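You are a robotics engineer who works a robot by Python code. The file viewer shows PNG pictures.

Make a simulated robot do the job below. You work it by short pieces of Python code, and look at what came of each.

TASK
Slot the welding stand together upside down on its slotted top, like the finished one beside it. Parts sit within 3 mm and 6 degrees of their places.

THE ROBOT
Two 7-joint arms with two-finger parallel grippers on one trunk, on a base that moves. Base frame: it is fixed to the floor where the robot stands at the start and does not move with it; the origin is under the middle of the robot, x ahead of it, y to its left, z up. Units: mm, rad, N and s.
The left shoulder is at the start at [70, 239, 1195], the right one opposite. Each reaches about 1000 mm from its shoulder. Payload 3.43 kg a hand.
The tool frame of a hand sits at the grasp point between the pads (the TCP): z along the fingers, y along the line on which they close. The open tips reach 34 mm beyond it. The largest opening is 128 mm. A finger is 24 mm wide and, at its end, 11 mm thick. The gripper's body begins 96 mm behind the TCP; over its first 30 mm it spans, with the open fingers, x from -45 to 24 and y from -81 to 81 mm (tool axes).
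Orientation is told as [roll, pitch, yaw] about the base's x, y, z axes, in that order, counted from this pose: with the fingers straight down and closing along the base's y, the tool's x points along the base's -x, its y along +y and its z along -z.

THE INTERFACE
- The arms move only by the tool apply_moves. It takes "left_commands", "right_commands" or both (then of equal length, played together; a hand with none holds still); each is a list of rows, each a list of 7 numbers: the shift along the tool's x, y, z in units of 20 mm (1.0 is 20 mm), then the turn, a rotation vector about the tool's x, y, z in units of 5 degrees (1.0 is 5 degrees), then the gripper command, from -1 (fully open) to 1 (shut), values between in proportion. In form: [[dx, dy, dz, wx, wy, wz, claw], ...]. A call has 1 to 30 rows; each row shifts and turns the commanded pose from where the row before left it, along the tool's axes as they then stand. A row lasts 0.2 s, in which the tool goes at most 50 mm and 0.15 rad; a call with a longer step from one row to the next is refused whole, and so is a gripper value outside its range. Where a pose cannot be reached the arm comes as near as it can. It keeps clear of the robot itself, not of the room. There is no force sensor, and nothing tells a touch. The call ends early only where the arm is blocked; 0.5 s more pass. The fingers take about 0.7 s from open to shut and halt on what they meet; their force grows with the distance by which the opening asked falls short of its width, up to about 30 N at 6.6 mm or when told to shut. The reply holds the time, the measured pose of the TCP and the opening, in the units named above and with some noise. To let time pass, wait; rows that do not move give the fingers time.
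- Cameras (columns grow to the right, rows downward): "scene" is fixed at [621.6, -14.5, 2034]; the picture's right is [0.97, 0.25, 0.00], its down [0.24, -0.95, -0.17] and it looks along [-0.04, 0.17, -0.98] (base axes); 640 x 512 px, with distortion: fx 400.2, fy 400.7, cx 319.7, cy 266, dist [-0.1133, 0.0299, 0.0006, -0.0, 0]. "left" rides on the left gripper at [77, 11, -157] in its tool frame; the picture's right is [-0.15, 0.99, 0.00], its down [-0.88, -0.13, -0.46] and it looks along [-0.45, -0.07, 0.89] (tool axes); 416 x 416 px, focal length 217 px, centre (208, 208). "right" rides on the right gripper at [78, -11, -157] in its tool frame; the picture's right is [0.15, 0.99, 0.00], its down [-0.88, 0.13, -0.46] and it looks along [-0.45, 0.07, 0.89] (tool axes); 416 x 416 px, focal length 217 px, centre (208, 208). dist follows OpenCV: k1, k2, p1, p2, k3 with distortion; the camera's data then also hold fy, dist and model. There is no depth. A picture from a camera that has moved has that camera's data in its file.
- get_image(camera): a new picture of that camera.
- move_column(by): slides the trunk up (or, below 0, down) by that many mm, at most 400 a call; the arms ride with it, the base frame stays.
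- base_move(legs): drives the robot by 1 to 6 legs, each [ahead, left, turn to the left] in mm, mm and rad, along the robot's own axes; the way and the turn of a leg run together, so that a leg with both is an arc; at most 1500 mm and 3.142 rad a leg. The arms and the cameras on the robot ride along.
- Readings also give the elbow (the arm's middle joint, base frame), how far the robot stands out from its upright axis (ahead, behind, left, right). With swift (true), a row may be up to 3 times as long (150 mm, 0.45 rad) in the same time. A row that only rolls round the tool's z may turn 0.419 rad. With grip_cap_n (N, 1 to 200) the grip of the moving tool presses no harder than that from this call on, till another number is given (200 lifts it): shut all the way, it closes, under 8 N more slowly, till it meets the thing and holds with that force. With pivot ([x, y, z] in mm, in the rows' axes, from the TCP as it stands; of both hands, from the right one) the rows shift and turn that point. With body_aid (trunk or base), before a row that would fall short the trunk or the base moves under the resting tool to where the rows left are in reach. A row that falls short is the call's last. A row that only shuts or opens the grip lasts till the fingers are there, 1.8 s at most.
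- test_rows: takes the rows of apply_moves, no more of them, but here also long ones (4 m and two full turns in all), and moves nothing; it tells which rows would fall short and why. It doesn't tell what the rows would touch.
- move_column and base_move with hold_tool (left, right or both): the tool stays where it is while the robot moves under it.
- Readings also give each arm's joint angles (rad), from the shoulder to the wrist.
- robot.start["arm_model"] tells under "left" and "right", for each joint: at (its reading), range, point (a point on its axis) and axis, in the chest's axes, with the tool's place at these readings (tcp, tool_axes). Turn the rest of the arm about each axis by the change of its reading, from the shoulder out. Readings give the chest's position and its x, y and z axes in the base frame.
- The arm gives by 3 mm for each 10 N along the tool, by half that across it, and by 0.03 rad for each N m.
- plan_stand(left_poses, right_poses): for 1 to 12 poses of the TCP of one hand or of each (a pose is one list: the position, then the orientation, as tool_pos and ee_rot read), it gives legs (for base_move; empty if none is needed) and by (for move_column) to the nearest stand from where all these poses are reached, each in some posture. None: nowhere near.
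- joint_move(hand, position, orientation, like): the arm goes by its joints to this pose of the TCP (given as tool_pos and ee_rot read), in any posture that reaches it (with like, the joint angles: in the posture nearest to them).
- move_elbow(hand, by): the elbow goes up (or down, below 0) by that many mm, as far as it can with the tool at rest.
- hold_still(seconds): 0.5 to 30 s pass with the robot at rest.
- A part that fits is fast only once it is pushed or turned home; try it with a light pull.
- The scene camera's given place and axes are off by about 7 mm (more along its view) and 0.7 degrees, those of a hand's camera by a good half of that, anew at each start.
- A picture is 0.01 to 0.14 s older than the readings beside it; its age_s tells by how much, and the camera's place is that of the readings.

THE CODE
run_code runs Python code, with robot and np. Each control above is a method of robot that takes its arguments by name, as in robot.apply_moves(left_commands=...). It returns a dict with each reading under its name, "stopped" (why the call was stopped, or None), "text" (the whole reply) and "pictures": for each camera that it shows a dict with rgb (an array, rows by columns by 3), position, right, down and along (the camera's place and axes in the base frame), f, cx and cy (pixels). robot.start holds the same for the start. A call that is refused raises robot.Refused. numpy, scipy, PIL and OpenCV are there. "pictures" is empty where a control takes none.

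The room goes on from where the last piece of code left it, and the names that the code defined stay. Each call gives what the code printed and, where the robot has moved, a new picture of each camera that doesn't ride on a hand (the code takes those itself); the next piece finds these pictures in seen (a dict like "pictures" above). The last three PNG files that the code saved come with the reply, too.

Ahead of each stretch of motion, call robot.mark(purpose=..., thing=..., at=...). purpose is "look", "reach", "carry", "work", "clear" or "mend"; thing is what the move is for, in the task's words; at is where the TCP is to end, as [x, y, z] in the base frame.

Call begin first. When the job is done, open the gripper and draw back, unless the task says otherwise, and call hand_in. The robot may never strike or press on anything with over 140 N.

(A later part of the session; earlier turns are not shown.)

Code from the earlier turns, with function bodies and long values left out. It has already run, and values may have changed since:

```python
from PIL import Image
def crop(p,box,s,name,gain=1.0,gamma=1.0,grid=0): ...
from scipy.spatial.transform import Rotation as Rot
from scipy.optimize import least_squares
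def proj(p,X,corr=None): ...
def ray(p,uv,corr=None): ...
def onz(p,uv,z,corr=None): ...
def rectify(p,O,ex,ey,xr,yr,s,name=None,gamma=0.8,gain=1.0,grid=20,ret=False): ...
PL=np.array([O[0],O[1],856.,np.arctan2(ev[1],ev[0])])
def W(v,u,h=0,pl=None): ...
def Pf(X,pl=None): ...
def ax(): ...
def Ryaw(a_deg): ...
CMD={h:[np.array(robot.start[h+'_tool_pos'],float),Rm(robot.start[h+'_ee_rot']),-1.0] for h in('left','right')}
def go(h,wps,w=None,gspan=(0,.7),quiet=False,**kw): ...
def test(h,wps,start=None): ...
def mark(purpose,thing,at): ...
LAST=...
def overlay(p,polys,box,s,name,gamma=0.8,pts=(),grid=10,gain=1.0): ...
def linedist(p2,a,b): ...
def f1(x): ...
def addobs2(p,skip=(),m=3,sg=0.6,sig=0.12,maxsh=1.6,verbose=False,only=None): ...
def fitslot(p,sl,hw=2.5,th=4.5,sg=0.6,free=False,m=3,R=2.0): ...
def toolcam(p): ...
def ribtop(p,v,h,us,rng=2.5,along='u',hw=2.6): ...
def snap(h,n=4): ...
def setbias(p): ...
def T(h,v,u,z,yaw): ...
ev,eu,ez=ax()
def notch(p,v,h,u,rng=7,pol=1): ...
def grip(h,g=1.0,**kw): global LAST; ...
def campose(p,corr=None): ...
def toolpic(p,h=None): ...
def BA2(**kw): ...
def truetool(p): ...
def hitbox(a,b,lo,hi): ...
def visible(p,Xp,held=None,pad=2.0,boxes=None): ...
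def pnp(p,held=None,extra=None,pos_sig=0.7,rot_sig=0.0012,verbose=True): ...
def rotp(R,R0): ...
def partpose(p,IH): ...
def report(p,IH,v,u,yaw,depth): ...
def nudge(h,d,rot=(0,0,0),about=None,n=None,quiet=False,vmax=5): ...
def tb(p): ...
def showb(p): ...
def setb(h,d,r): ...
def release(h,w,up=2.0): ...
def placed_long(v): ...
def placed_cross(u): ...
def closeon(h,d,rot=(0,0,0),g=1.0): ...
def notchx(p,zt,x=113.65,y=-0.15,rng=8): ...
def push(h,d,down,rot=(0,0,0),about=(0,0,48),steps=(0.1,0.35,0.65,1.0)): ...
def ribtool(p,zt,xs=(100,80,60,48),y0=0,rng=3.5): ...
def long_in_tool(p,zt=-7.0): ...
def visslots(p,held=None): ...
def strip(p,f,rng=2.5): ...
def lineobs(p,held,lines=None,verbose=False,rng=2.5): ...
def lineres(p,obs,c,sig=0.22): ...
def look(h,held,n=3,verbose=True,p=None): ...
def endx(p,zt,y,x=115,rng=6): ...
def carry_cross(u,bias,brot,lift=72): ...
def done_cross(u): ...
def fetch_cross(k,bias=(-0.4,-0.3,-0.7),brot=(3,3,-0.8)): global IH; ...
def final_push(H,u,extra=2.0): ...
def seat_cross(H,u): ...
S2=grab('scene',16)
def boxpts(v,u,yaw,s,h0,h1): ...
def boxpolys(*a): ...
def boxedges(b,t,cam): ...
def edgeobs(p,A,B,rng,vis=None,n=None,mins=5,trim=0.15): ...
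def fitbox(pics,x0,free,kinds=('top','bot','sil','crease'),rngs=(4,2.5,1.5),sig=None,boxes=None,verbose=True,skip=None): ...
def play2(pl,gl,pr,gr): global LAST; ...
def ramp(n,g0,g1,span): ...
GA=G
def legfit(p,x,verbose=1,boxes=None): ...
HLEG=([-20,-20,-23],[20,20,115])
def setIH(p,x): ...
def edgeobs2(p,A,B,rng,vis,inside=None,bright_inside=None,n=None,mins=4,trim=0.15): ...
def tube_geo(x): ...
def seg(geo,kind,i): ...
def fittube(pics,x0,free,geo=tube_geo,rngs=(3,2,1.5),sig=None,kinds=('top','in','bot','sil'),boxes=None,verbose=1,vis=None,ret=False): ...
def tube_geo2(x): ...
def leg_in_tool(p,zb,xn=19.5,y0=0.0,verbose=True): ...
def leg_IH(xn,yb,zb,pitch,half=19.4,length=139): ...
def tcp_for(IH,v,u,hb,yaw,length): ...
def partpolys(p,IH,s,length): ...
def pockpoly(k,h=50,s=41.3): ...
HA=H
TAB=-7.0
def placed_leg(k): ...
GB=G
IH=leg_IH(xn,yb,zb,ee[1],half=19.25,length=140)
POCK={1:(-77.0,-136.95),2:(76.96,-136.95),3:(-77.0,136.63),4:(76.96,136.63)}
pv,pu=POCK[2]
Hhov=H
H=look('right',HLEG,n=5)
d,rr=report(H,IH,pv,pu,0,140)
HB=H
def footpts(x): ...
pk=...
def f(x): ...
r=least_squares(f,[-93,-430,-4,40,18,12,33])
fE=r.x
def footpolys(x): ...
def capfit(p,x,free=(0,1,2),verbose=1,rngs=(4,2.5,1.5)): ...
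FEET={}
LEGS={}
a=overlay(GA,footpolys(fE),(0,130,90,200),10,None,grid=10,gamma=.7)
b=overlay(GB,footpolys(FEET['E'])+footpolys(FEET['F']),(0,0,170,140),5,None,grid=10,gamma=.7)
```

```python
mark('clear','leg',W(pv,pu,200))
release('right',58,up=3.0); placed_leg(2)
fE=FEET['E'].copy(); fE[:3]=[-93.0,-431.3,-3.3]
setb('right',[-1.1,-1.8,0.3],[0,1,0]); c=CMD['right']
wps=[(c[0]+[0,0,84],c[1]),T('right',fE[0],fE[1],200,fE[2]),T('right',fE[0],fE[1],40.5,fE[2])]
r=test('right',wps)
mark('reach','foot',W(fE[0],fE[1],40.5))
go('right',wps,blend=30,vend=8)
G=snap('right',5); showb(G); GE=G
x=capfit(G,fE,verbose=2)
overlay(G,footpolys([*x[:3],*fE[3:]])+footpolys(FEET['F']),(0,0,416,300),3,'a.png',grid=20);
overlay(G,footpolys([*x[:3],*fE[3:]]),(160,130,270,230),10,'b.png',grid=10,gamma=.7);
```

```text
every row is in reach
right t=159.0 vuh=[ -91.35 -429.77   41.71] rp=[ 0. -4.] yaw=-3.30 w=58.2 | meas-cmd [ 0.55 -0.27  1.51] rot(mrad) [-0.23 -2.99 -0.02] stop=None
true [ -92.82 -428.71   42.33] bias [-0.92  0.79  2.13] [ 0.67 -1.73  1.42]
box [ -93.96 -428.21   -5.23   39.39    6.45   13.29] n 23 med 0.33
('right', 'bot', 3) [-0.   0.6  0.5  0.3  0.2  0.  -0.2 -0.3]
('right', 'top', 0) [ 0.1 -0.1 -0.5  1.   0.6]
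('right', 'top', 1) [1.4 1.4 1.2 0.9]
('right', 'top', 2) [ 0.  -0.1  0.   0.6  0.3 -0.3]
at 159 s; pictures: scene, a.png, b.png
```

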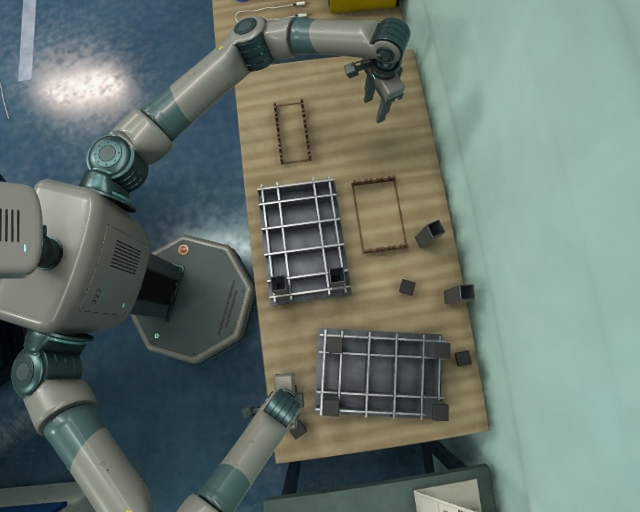

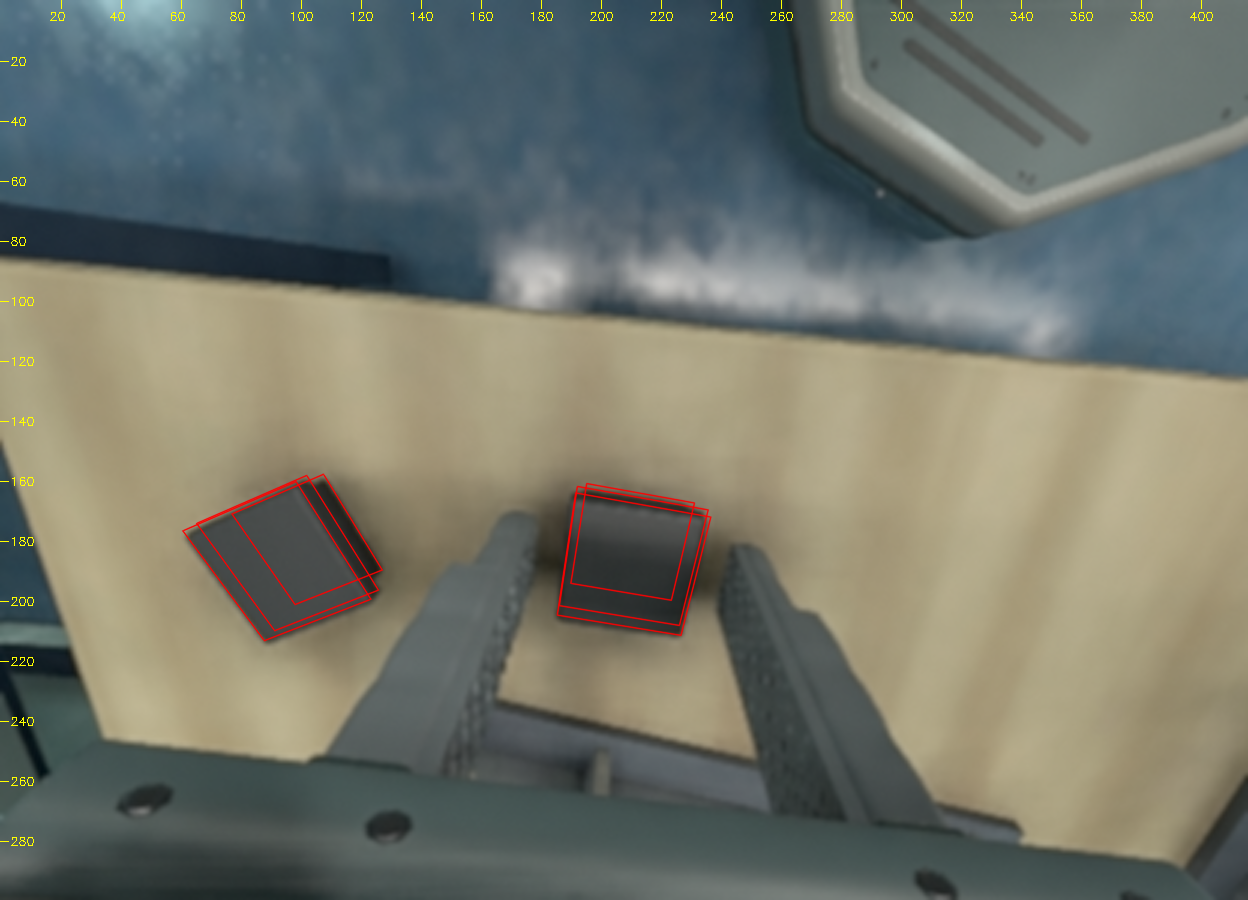

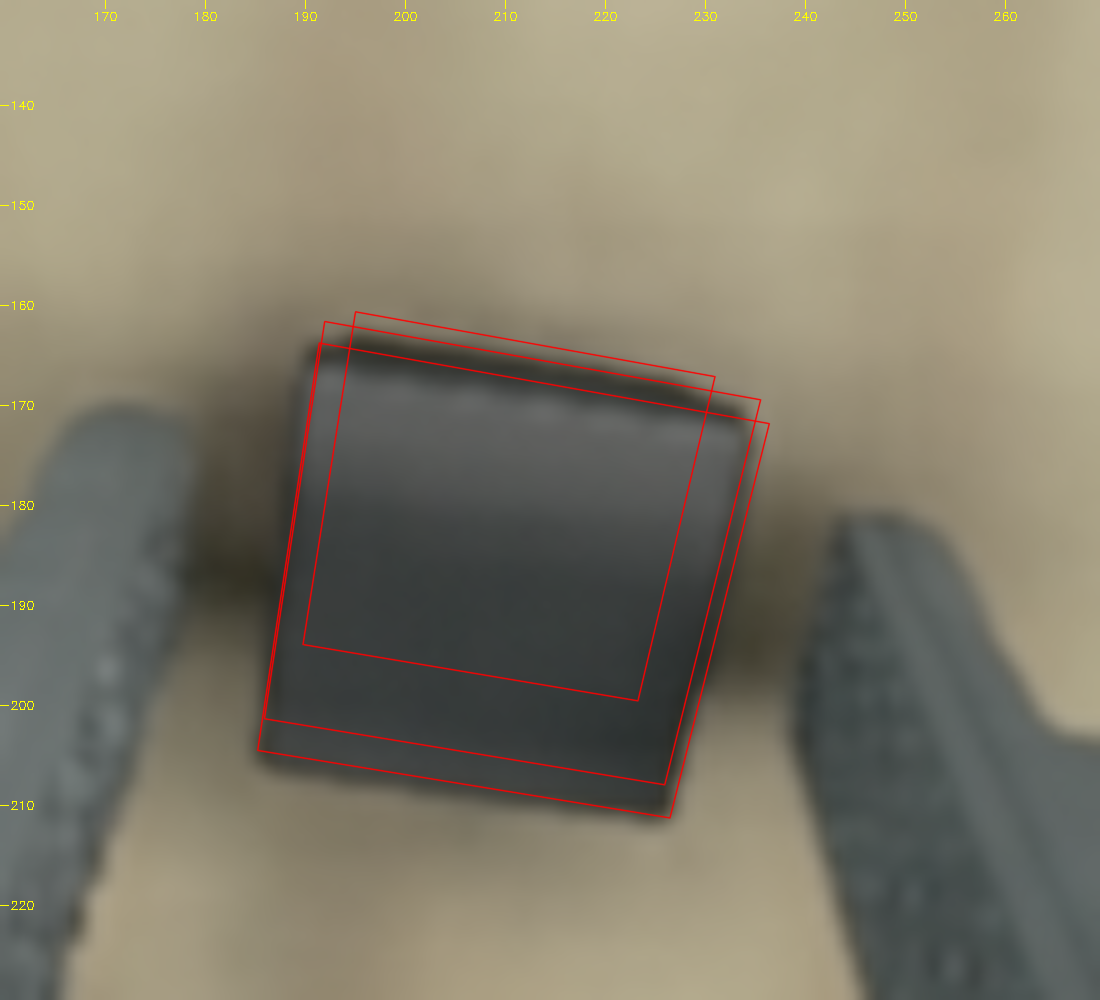

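```python
def sq_tool(x,z,s):
    c,n=np.cos(x[2]),np.sin(x[2]); q=np.array([[1,-1],[1,1],[-1,1],[-1,-1]])*s/2   # edge 0 = near (x+), 1 = y+, 2 = far, 3 = y-
    return np.c_[x[0]+c*q[:,0]-n*q[:,1],x[1]+n*q[:,0]+c*q[:,1],np.full(4,z)]
def cap_in_tool(p,z,x0=(0,0,0),s=39.5,edges=(0,1,2,3),rngs=(4,2.5,1.5),free_s=True,verbose=True,held=False):
    q=toolpic(p); x=np.r_[x0,s].astype(float)
    for rng in rngs:
        Q=sq_tool(x,z,x[3]); c=Q.mean(0); O_=[]
        for i in edges:
            if held and i in(1,3):
                for a,b in((0.03,0.15),(0.85,0.97)):
                    A,B=Q[i],Q[(i+1)%4]; O_+=[(i,a+(b-a)*t,u_) for t,u_ in edgeobs2(q,A+(B-A)*a,A+(B-A)*b,rng,lambda X:True,n=2,mins=3)]
                continue
            O_+=[(i,t,u_) for t,u_ in edgeobs2(q,Q[i],Q[(i+1)%4],rng,lambda X:True,c,True if i==0 else (None if held else False),n=9,mins=2.5,trim=0.12)]
        def res(y):
            Q=sq_tool(y,z,y[3]); r=np.array([linedist(u_,*proj(q,np.array([Q[i],Q[(i+1)%4]]))) for i,t,u_ in O_]); res.r=r; r=r/.3
            return np.r_[np.sign(r)*np.sqrt(2*np.log1p(r*r/2)),(y[3]-s)/(1 if free_s else .01),(y[:2]-x0[:2])/5,(y[2]-x0[2])/.1]
        r=least_squares(res,x,x_scale=[1,1,.02,1]); x=r.x; res(x)
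    if verbose: print('cap x,y',x[:2],'yaw deg',np.degrees(x[2]).round(2),'side',x[3].round(2),[(i,len(e),np.median(e).round(2)) for i in edges for e in [np.array([r_ for o,r_ in zip(O_,res.r) if o[0]==i])] if len(e)])
    return x
def ztrue(p,h): return np.mean([Pf(truetool(p)[0])[2],Pf(p['tool'][0])[2]-(0.55 if h=='right' else 1.4),Pf(p['cmd'][0])[2]+(0.6 if h=='right' else -0.6)])
zc=ztrue(G,'right')-13.3; print(zc)
xc=cap_in_tool(G,zc,np.array([-0.5,-0.3,0]))
overlay(toolpic(G),[sq_tool(xc,zc,xc[3]),sq_tool(xc,zc+7.3,xc[3]),sq_tool(xc,zc+20.3,33)],(160,130,270,230),10,'b.png',grid=10,gamma=.7);
```

```text
28.132850548460784
cap x,y [ 0.12 -0.4 ] yaw deg 0.02 side 39.74 [(0, 9, np.float64(0.1)), (1, 9, np.float64(-0.75)), (2, 9, np.float64(0.18)), (3, 8, np.float64(-0.36))]
at 159 s; pictures: b.png
```

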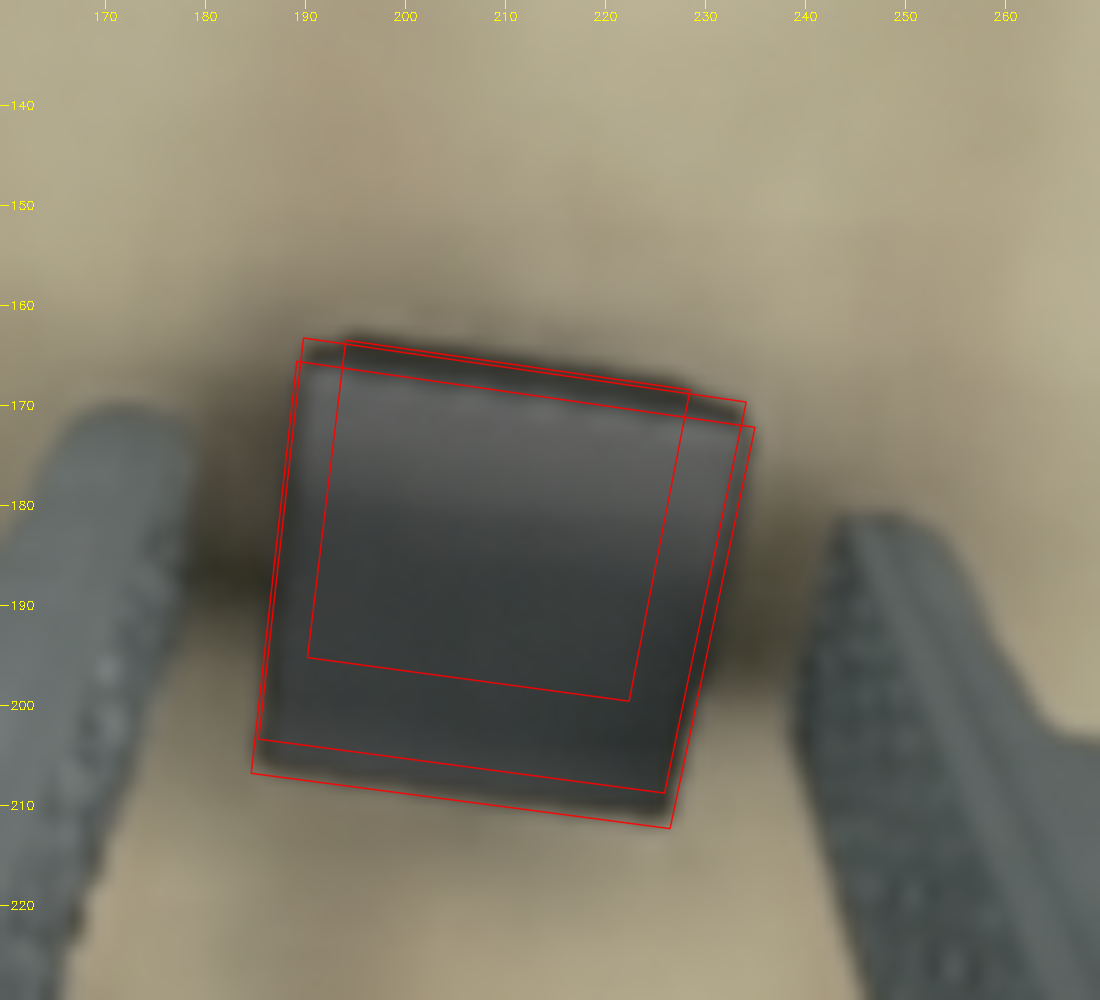

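```python
closeon('right',[0,-0.2,-1.2])
G2=snap('right',5); showb(G2); GE2=G2
zc=0.5*(ztrue(G2,'right')-13.3)+0.5*(zc-1.2); print(zc)
xc=cap_in_tool(G2,zc,xc[:3],held=True)
e=np.mean([Rot.from_matrix(Ryaw(fE[2]).T@R).as_rotvec() for R in (truetool(G2)[1],truetool(G)[1],G2['tool'][1])],0); print(e*1000)
IH=[np.array([xc[0],xc[1],zc]),Rot.from_rotvec([0,-e[1],0]).as_matrix()]
pv,pu=POCK[2]; tp,Rp=tcp_for(IH,pv,pu,144.5,0,20.3); print(tp)
setb('right',[-0.9,-2.1,0.2],[-1.5,0.5,0.5]); c=CMD['right']
wps=[(c[0]+[0,0,168],c[1]),T('right',tp[0],tp[1],tp[2]+18,Rp),T('right',*tp,Rp)]
r=test('right',wps)
HF=([-21,-21,25],[21,21,49])
if 'short' not in r['text'] and 38<LAST['right_width']<41:
    mark('carry','foot',W(pv,pu,174))
    go('right',wps,blend=30,vend=5,acc=10)
    H=look('right',HF,n=6); showb(H); d,rr=report(H,IH,pv,pu,0,20.3)
    xh=cap_in_tool(H,zc,xc[:3],held=True)
    a=overlay(G2,[],(160,130,270,230),9,None,grid=10,gamma=.7)
    b=overlay(H,boxpolys(pv,pu,0,40,50,140),(160,130,270,230),9,None,grid=10,gamma=.7)
    Image.fromarray(np.hstack([a,b])).save('a.png')
    crop(H,(160,130,270,230),10,'b.png',grid=10,gamma=.7)
```

```text
right t=160.0 vuh=[ -91.74 -429.4    41.41] rp=[-0. -2.] yaw=-3.30 w=38.8 | meas-cmd [0.16 0.3  2.41] rot(mrad) [-0.12 -1.   -0.02] stop=None
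true [ -90.97 -429.87   40.9 ] bias [ 0.93 -0.17  1.9 ] [ 1.93  0.01 -0.87]
27.04464580463479
cap x,y [0.2  0.19] yaw deg 0.57 side 39.32 [(0, 9, np.float64(0.04)), (1, 4, np.float64(-0.18)), (2, 9, np.float64(0.05)), (3, 4, np.float64(-0.25))]
[-0.93 -1.86 -0.17]
[  77.11 -137.14  191.84]
every row is in reach
right t=164.5 vuh=[  76.95 -136.06  192.51] rp=[ 2. -5.] yaw=-0.44 w=38.8 | meas-cmd [-1.06 -1.01  0.87] rot(mrad) [ 0.49 -2.65 -7.11] stop=None
pnp slots [] rms 0.49 dc [-0.92 -1.21  0.68 -1.43 -1.21 -0.19]
lines [('u', -53.88, 7, -53.62), ('u', 53.82, 7, 53.83), ('u', 100.1, 7, 99.86), ('v', -113.75, 5, -113.8), ('v', -37.75, 9, -37.65), ('v', -160.15, 5, -160.35), ('v', 113.25, 2, 113.29), ('v', 37.95, 9, 38.1)]
true [  76.41 -136.6   192.21] bias [-1.6  -1.56  0.56] [ 0.08 -3.32 -4.69]
part bottom off [ -0.52   0.61 144.86] top [  76.37 -136.37  165.16] rot mrad [ 1.58 -3.82 -5.19]
cap x,y [0.47 0.15] yaw deg -0.07 side 39.15 [(0, 9, np.float64(-0.01)), (1, 4, np.float64(-0.28)), (2, 9, np.float64(-0.0)), (3, 4, np.float64(-0.05))]
at 165 s; pictures: scene, a.png, b.png
```

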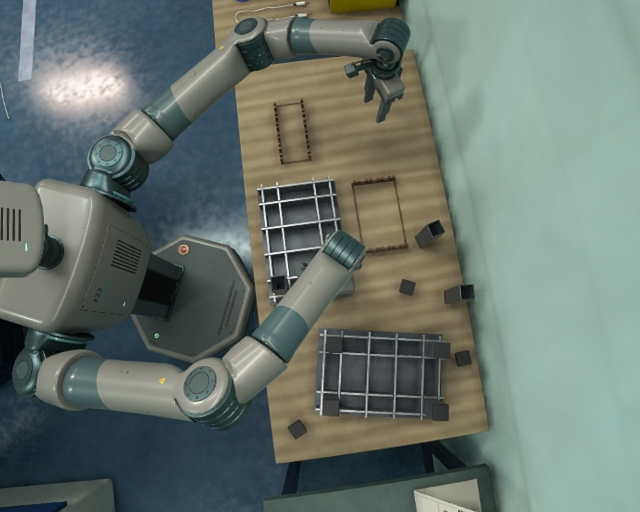

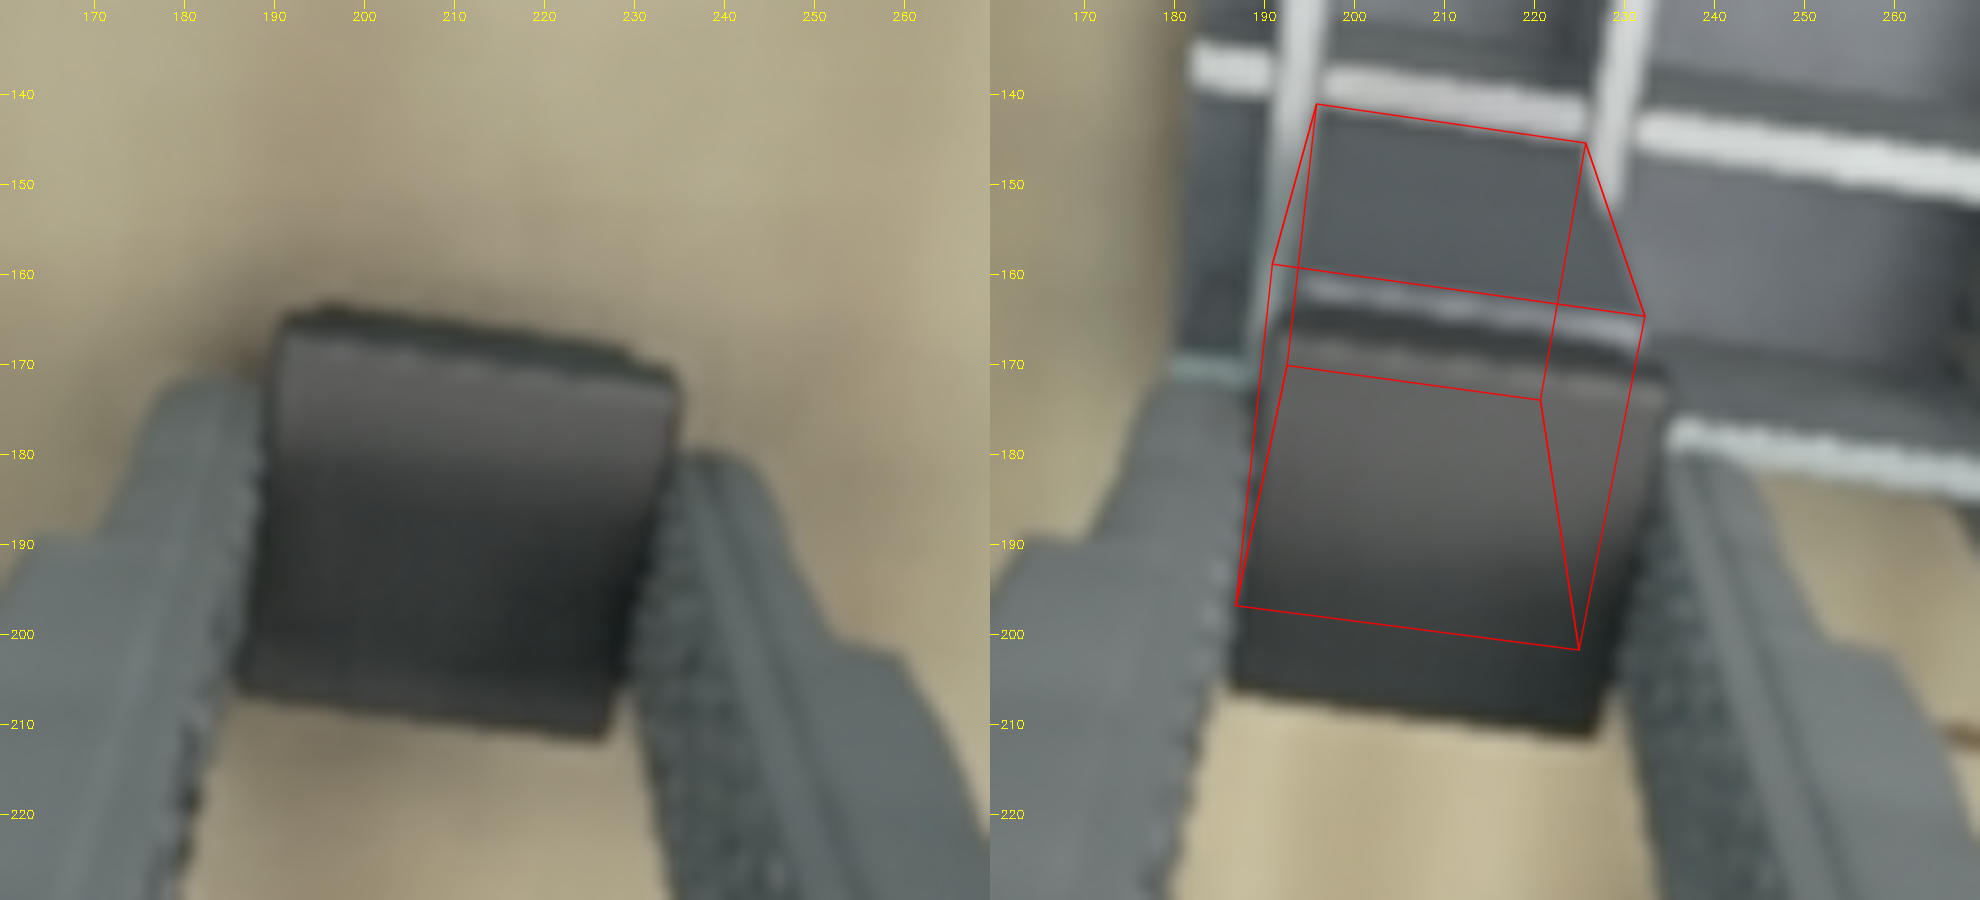

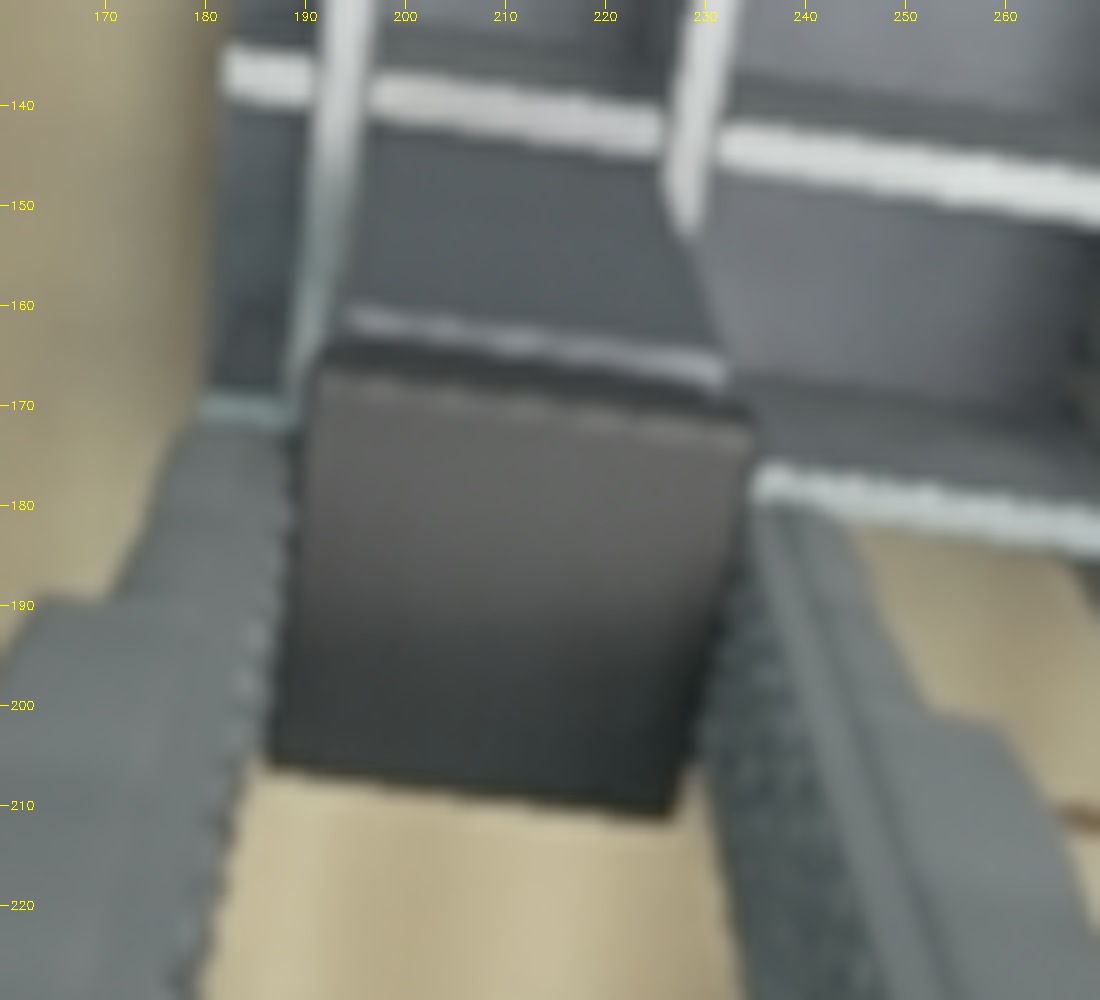

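```python
x2=fittube([HB],[pv,pu,0,38.8,0,140.6,2.3],[0,1,2],kinds=('top','in'),verbose=2)
x1=fittube([HA],[*POCK[1],0,38.8,0,140.9,2.3],[0,1,2],kinds=('top','in'),verbose=2)
def rim_meas(p,v,u,h=140.3,half=19.4,yaw=0,verbose=True):
    """leg top centre from its near rim edge and the ends of the rim band (camera on the -v side for yaw 0)"""
    a=np.radians(yaw); n=np.array([-np.cos(a),-np.sin(a),0]); s=np.array([-np.sin(a),np.cos(a),0]); c=np.array([v,u,h],float); Wv=lambda X:W(X[...,0],X[...,1],X[...,2])
    for it in range(2):
        ob=edgeobs2(p,Wv(c+n*half-s*half),Wv(c+n*half+s*half),2.0,lambda X:True,Wv(c),True,n=9,mins=2,trim=.12)
        E=Pf(onz(p,np.array([o[1] for o in ob]),PL[2]+h)); c=c+n*(np.median((E-c)@n)-half)
        ys=[]
        for sg in(-1,1):
            A=c+n*half+s*half*sg
            ob=edgeobs2(p,Wv(A-[0,0,4]),Wv(A-[0,0,45]),2.5,lambda X:True,n=7,mins=2,trim=0)
            if len(ob)<2: ys.append(np.nan); continue
            t,d=ray(p,np.array([o[1] for o in ob])); t=Pf(t); d=d@np.array(ax()).T
            X=t+d*(((c+n*half-t)@n)/(d@n))[:,None]; ys.append(np.median((X-c)@s))
            if verbose and it: print('   side',sg,(X-c)@s)
        if not np.isnan(ys).any(): c=c+s*np.mean(ys)
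    if verbose: print('rim centre',c,'width',round(ys[1]-ys[0],2))
    return c
c_=rim_meas(H,pv,pu+1); rim_meas(HB,pv,pu+1,h=140.6);
```

```text
tube [  76.61 -135.8     0.3    38.8     0.    140.6     2.3 ] n 32 med 0.17
(0, 'in', 0) 7 -0.07 0.41
(0, 'in', 2) 5 -0.0 0.12
(0, 'in', 3) 10 -0.21 0.15
(0, 'top', 3) 10 0.2 0.14
tube [ -76.81 -136.7     0.35   38.8     0.    140.9     2.3 ] n 36 med 0.18
(0, 'in', 0) 5 -0.12 0.3
(0, 'in', 1) 8 0.13 0.3
(0, 'in', 2) 3 -0.05 0.06
(0, 'in', 3) 10 -0.1 0.13
(0, 'top', 3) 10 0.24 0.15
   side -1 [-19.08 -18.99 -19.18 -19.4  -19.49 -19.53]
   side 1 [17.17 19.3  19.26 19.26 19.24 19.04 18.57]
rim centre [  76.69 -136.25  140.3 ] width 38.54
   side -1 [-19.58 -19.68 -19.7  -19.79 -18.27 -18.98 -19.09]
   side 1 [17.76 20.66 20.37 20.61 19.49 19.11 19.05]
rim centre [  76.52 -136.36  140.6 ] width 39.07
at 165 s; pictures: none, as the robot has not moved
```

```python
IH[0][0]=0.33; IH[0][1]=0.07
tv,tu=76.65,-135.95
d,rr=report(H,IH,tv,tu,0,20.3)
mark('work','foot',W(pv,pu,174))
nudge('right',[-d[0]*.8,-d[1]*.8,-(d[2]-142.0)])
H=look('right',HF,n=6); showb(H); d,rr=report(H,IH,tv,tu,0,20.3); rim_meas(H,tv,tu)
crop(H,(160,130,270,230),10,'b.png',grid=10,gamma=.7);
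```

```text
part bottom off [ -0.34  -0.51 144.86] top [  76.23 -136.49  165.16] rot mrad [ 1.58 -3.82 -5.19]
right t=165.1 vuh=[  76.97 -134.66  190.11] rp=[ 2. -4.] yaw=-0.44 w=38.8 | meas-cmd [-1.31 -0.03  1.33] rot(mrad) [ 0.49 -1.65 -7.11] stop=None
pnp slots [] rms 0.43 dc [-1.87 -1.51  0.73 -1.61 -1.06 -0.17]
lines [('u', -53.88, 7, -53.77), ('u', 53.82, 7, 53.89), ('u', 100.1, 8, 99.95), ('v', -113.75, 5, -113.75), ('v', -37.75, 9, -37.56), ('v', -160.15, 5, -160.34), ('v', 113.25, 4, 113.18), ('v', 37.95, 9, 38.13)]
true [  76.99 -136.1   189.96] bias [-1.29 -1.47  1.18] [-0.23 -2.49 -4.46]
part bottom off [  0.2   -0.02 142.62] top [  76.79 -136.    162.92] rot mrad [ 1.26 -3.   -4.96]
   side -1 [-19.15 -19.19 -19.16 -19.29 -19.73 -19.98]
   side 1 [16.87 19.33 19.25 19.26 19.27 19.05 18.53]
rim centre [  76.89 -136.14  140.3 ] width 38.49
at 165 s; pictures: scene, b.png
```

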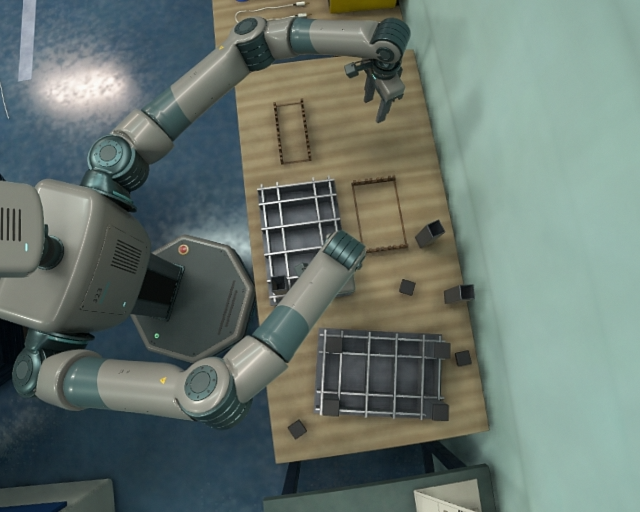

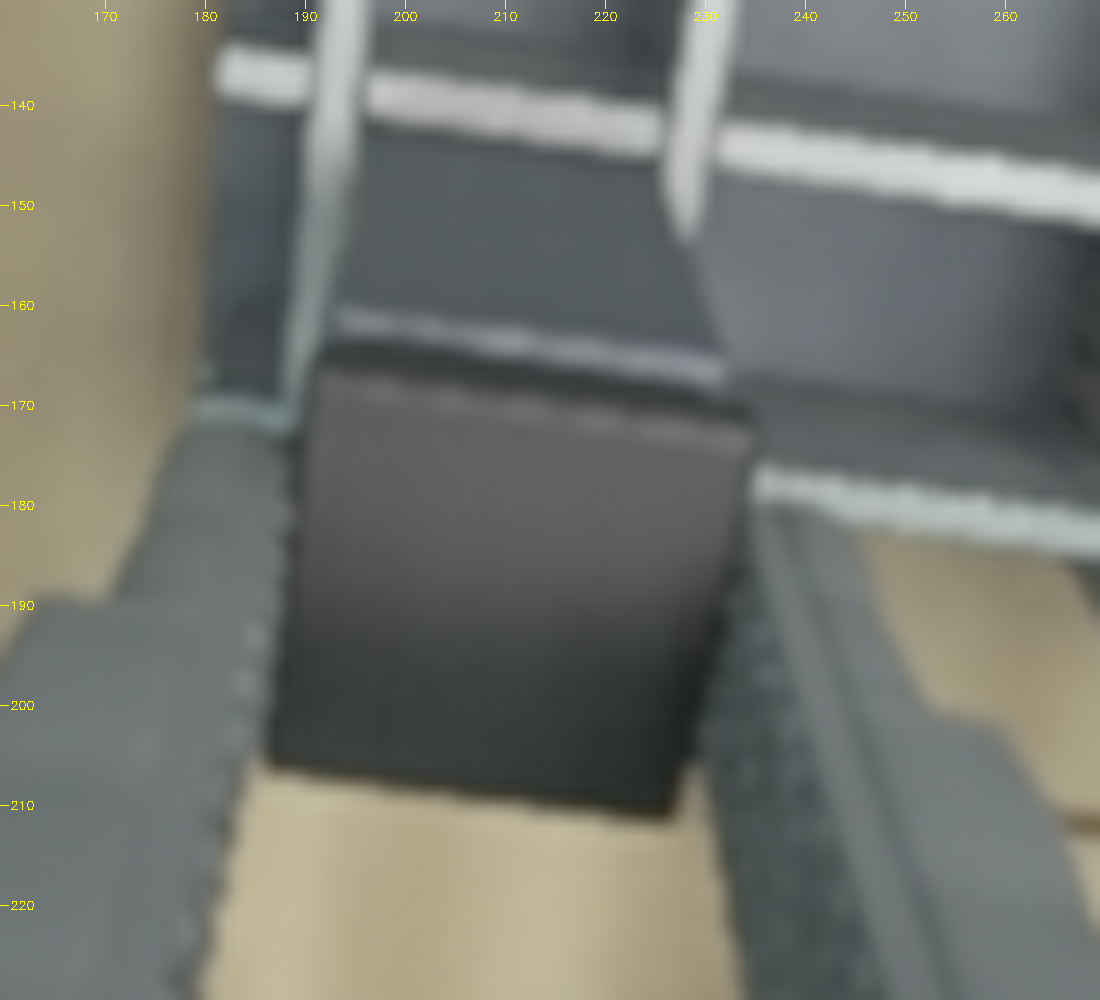

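```python
push('right',[0,0.05],6.5,steps=(0.3,0.65,1.0))
H=look('right',HF,n=5); showb(H); d,rr=report(H,IH,tv,tu,0,20.3); cap_in_tool(H,zc,xc[:3],held=True)
crop(H,(160,130,270,230),10,'b.png',grid=10,gamma=.7);
```

```text
right t=166.0 vuh=[  77.3  -135.45  182.41] rp=[ 2. -5.] yaw=-0.44 w=38.8 | meas-cmd [-0.98 -0.86  0.13] rot(mrad) [ 0.49 -2.65 -7.11] stop=None
pnp slots [] rms 0.49 dc [-1.52 -1.73  1.03 -1.56 -0.68 -0.35]
lines [('u', -53.88, 7, -53.77), ('u', 53.82, 7, 53.89), ('u', 100.1, 8, 99.96), ('v', -113.75, 5, -113.78), ('v', -37.75, 9, -37.52), ('v', -160.15, 5, -160.39), ('v', 113.25, 3, 113.16), ('v', 37.95, 9, 38.19)]
true [  77.75 -136.48  183.42] bias [-0.53 -1.89  1.14] [-0.68 -2.86 -4.18]
part bottom off [  0.98  -0.42 136.08] top [  77.57 -136.38  156.38] rot mrad [ 0.82 -3.36 -4.68]
cap x,y [ 0.44 -0.14] yaw deg -0.56 side 39.08 [(0, 9, np.float64(0.02)), (1, 4, np.float64(-0.04)), (2, 9, np.float64(0.02)), (3, 3, np.float64(-0.02))]
at 166 s; pictures: scene, b.png
```

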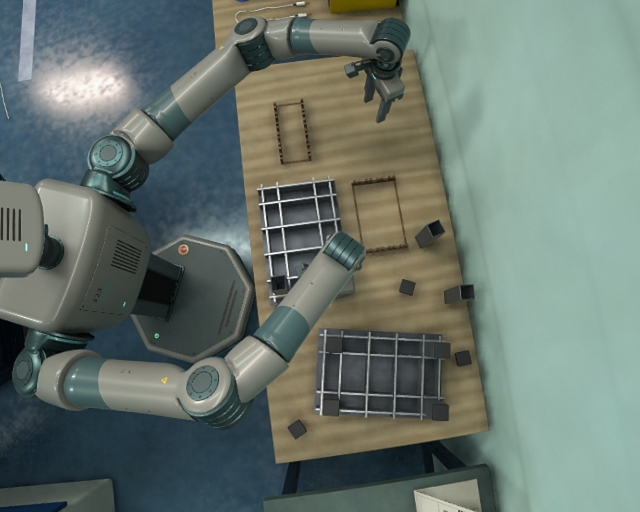

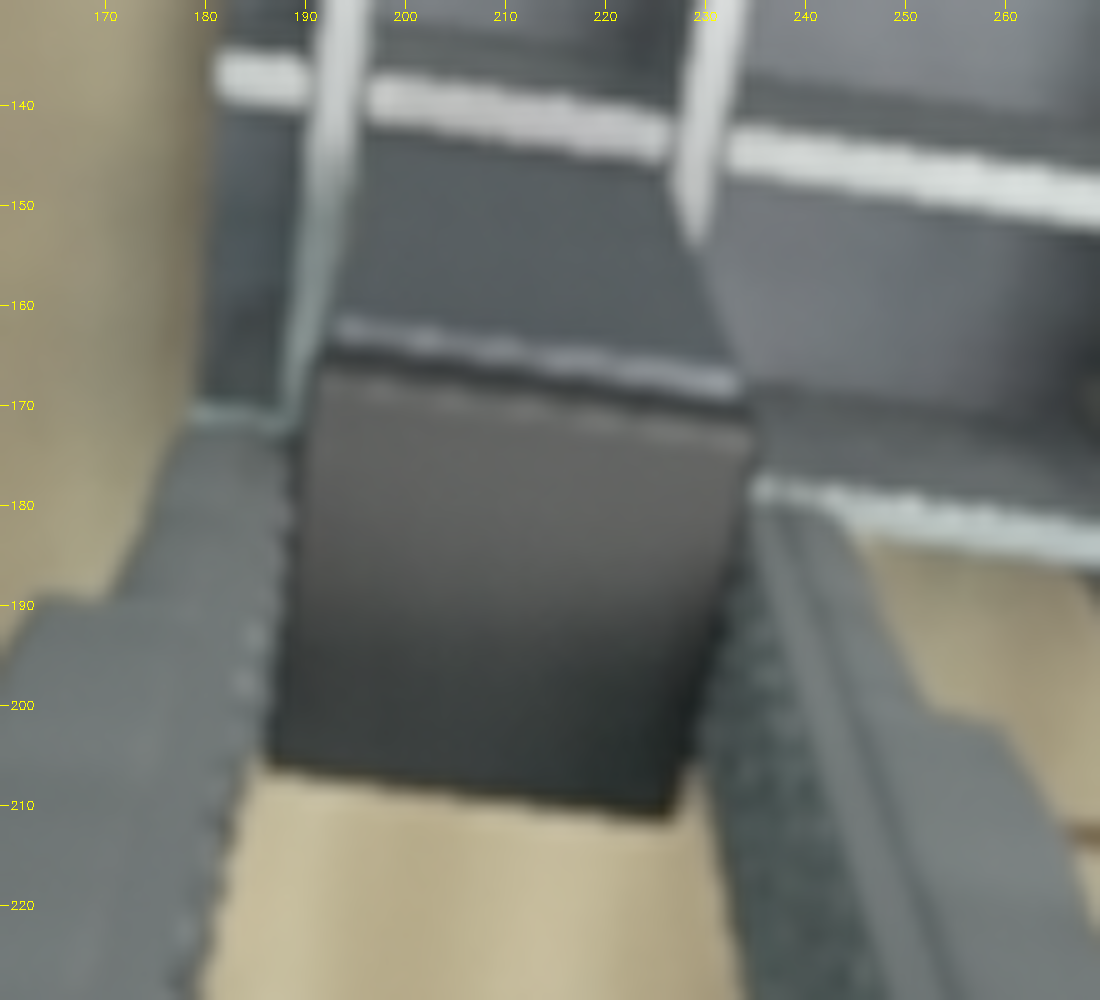

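```python
push('right',[-0.5,0.1],9+3.0,steps=(0.25,0.55,0.8,1.0))
H=look('right',HF,n=5); showb(H); d,rr=report(H,IH,tv,tu,0,20.3); cap_in_tool(H,zc,xc[:3],held=True); HE=H
crop(H,(160,130,270,230),10,'b.png',grid=10,gamma=.7);
```

```text
right t=167.0 vuh=[  77.65 -135.91  178.81] rp=[ 2. -5.] yaw=-0.44 w=38.8 | meas-cmd [-0.13 -1.43  8.53] rot(mrad) [ 0.49 -2.65 -7.11] stop=None
pnp slots [] rms 0.51 dc [-0.56 -1.75  0.35 -1.61 -0.56 -0.49]
lines [('u', -53.88, 7, -53.65), ('u', 53.82, 9, 53.87), ('u', 100.1, 8, 99.88), ('v', -113.75, 5, -113.81), ('v', -37.75, 9, -37.65), ('v', -160.15, 5, -160.34), ('v', 37.95, 9, 38.13)]
true [  77.5  -136.61  177.38] bias [-0.28 -2.12  7.1 ] [-0.05 -3.61 -4.48]
part bottom off [  0.76  -0.52 130.03] top [  77.33 -136.5   150.33] rot mrad [ 1.45 -4.11 -4.98]
cap x,y [ 0.39 -0.03] yaw deg -0.35 side 38.92 [(0, 9, np.float64(-0.0)), (1, 3, np.float64(-0.0)), (2, 9, np.float64(0.01)), (3, 4, np.float64(0.05))]
at 167 s; pictures: scene, b.png
```

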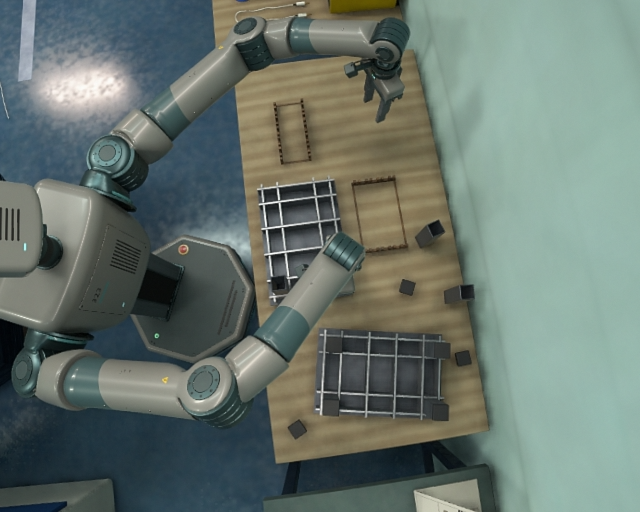

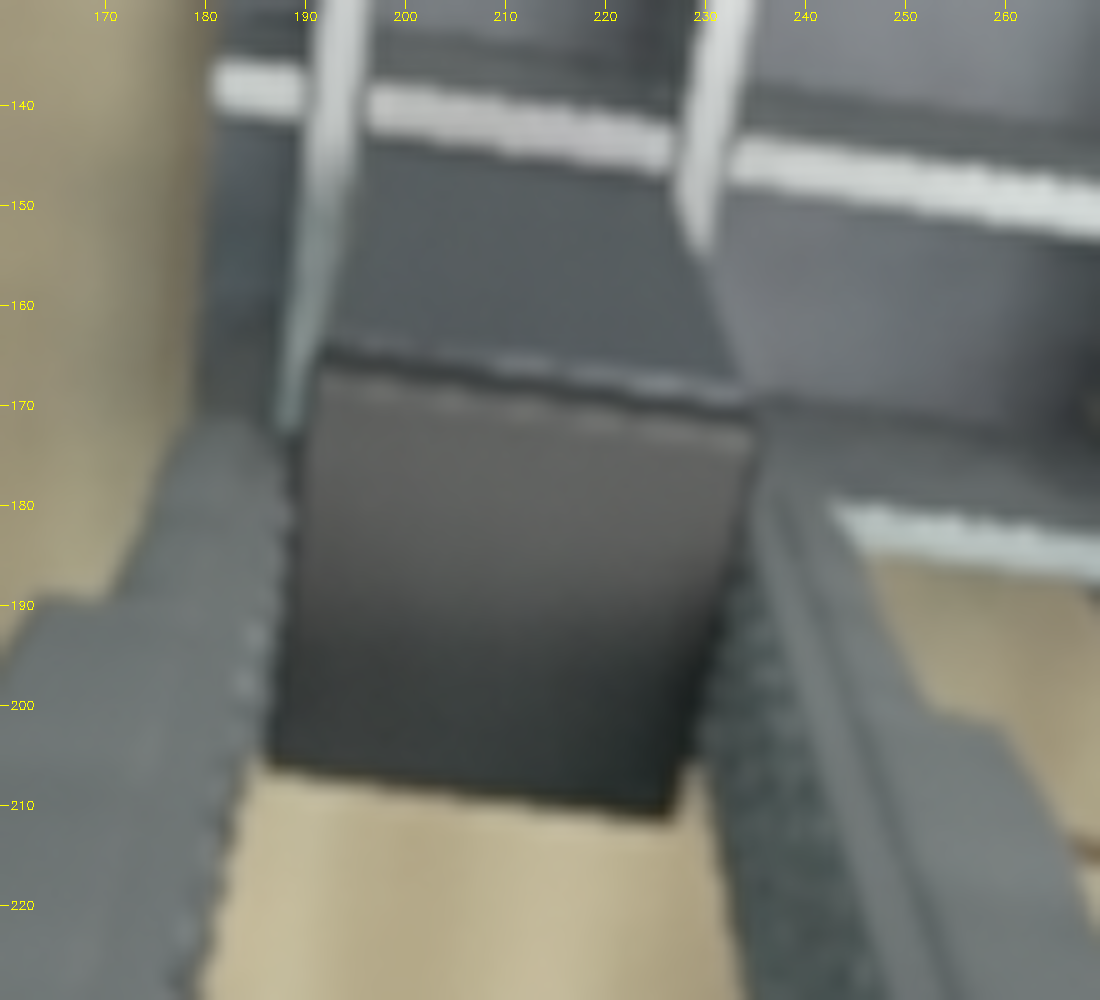

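```python
a=rectify(Hhov,W(0,0,50),ev,eu,(-10,170),(-380,-250),5,None,gamma=.7,grid=10)
b=rectify(HE,W(0,0,50),ev,eu,(-10,170),(-380,-250),5,None,gamma=.7,grid=10)
Image.fromarray(np.hstack([a,b])).save('a.png')
crop(HE,(0,60,130,220),7,'b.png',grid=10,gamma=.7);
```

```text
at 167 s; pictures: a.png, b.png
```

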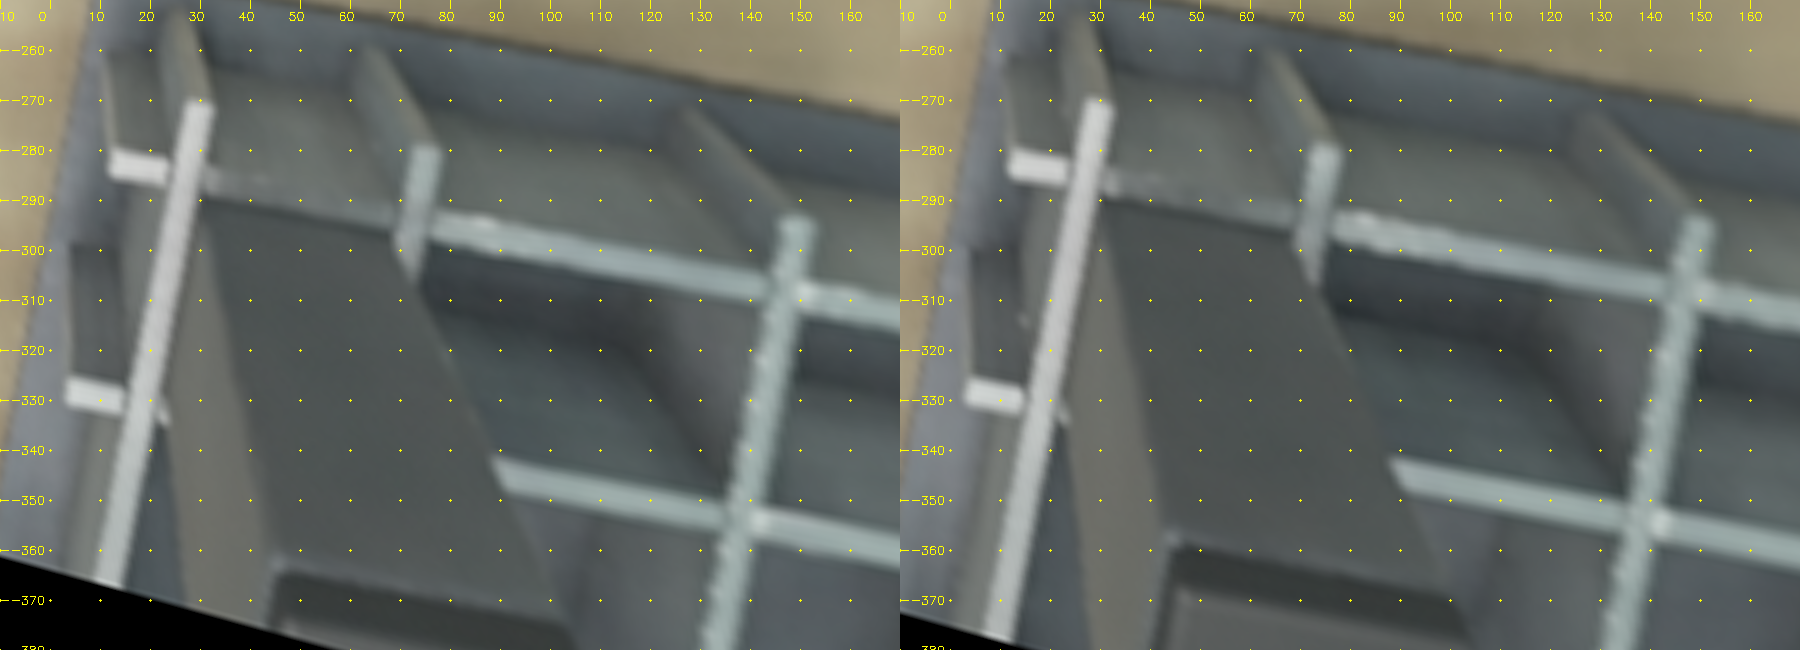

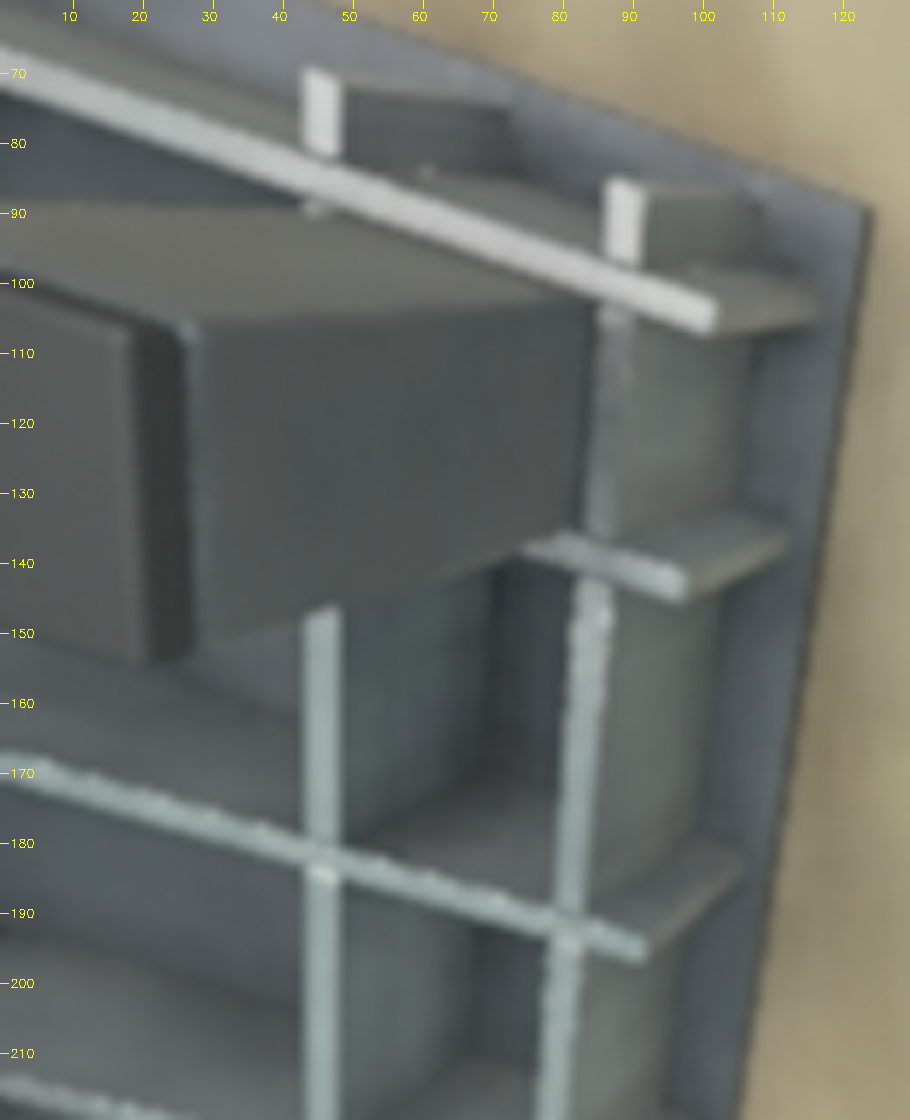

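```python
a_=np.radians(-10.6); e1=np.cos(a_)*ev+np.sin(a_)*eu
ims=[rectify(p,W(49.2,-292.75,0),e1,ez,(-30,30),(120,165),14,None,gamma=.7,grid=5) for p in (HE,Hhov)]
Image.fromarray(np.hstack(ims)).save('a.png')
ims=[rectify(p,W(-92.93-19.7*np.sin(np.radians(-3.3)),-432.1+19.7,0),np.cos(np.radians(-3.3))*ev+np.sin(np.radians(-3.3))*eu,ez,(-30,30),(-15,25),14,None,gamma=.7,grid=5) for p in (GA,)]
fF=FEET['F']; an=np.radians(fF[2]); nF=np.array([-np.sin(an),np.cos(an)]); 
ims+=[rectify(p,W(fF[0]+19.7*nF[0],fF[1]+19.7*nF[1],0),np.cos(an)*ev+np.sin(an)*eu,ez,(-30,30),(-15,25),14,None,gamma=.7,grid=5) for p in (GB,)]
Image.fromarray(np.hstack(ims)).save('b.png')
```

```text
at 167 s; pictures: a.png, b.png
```

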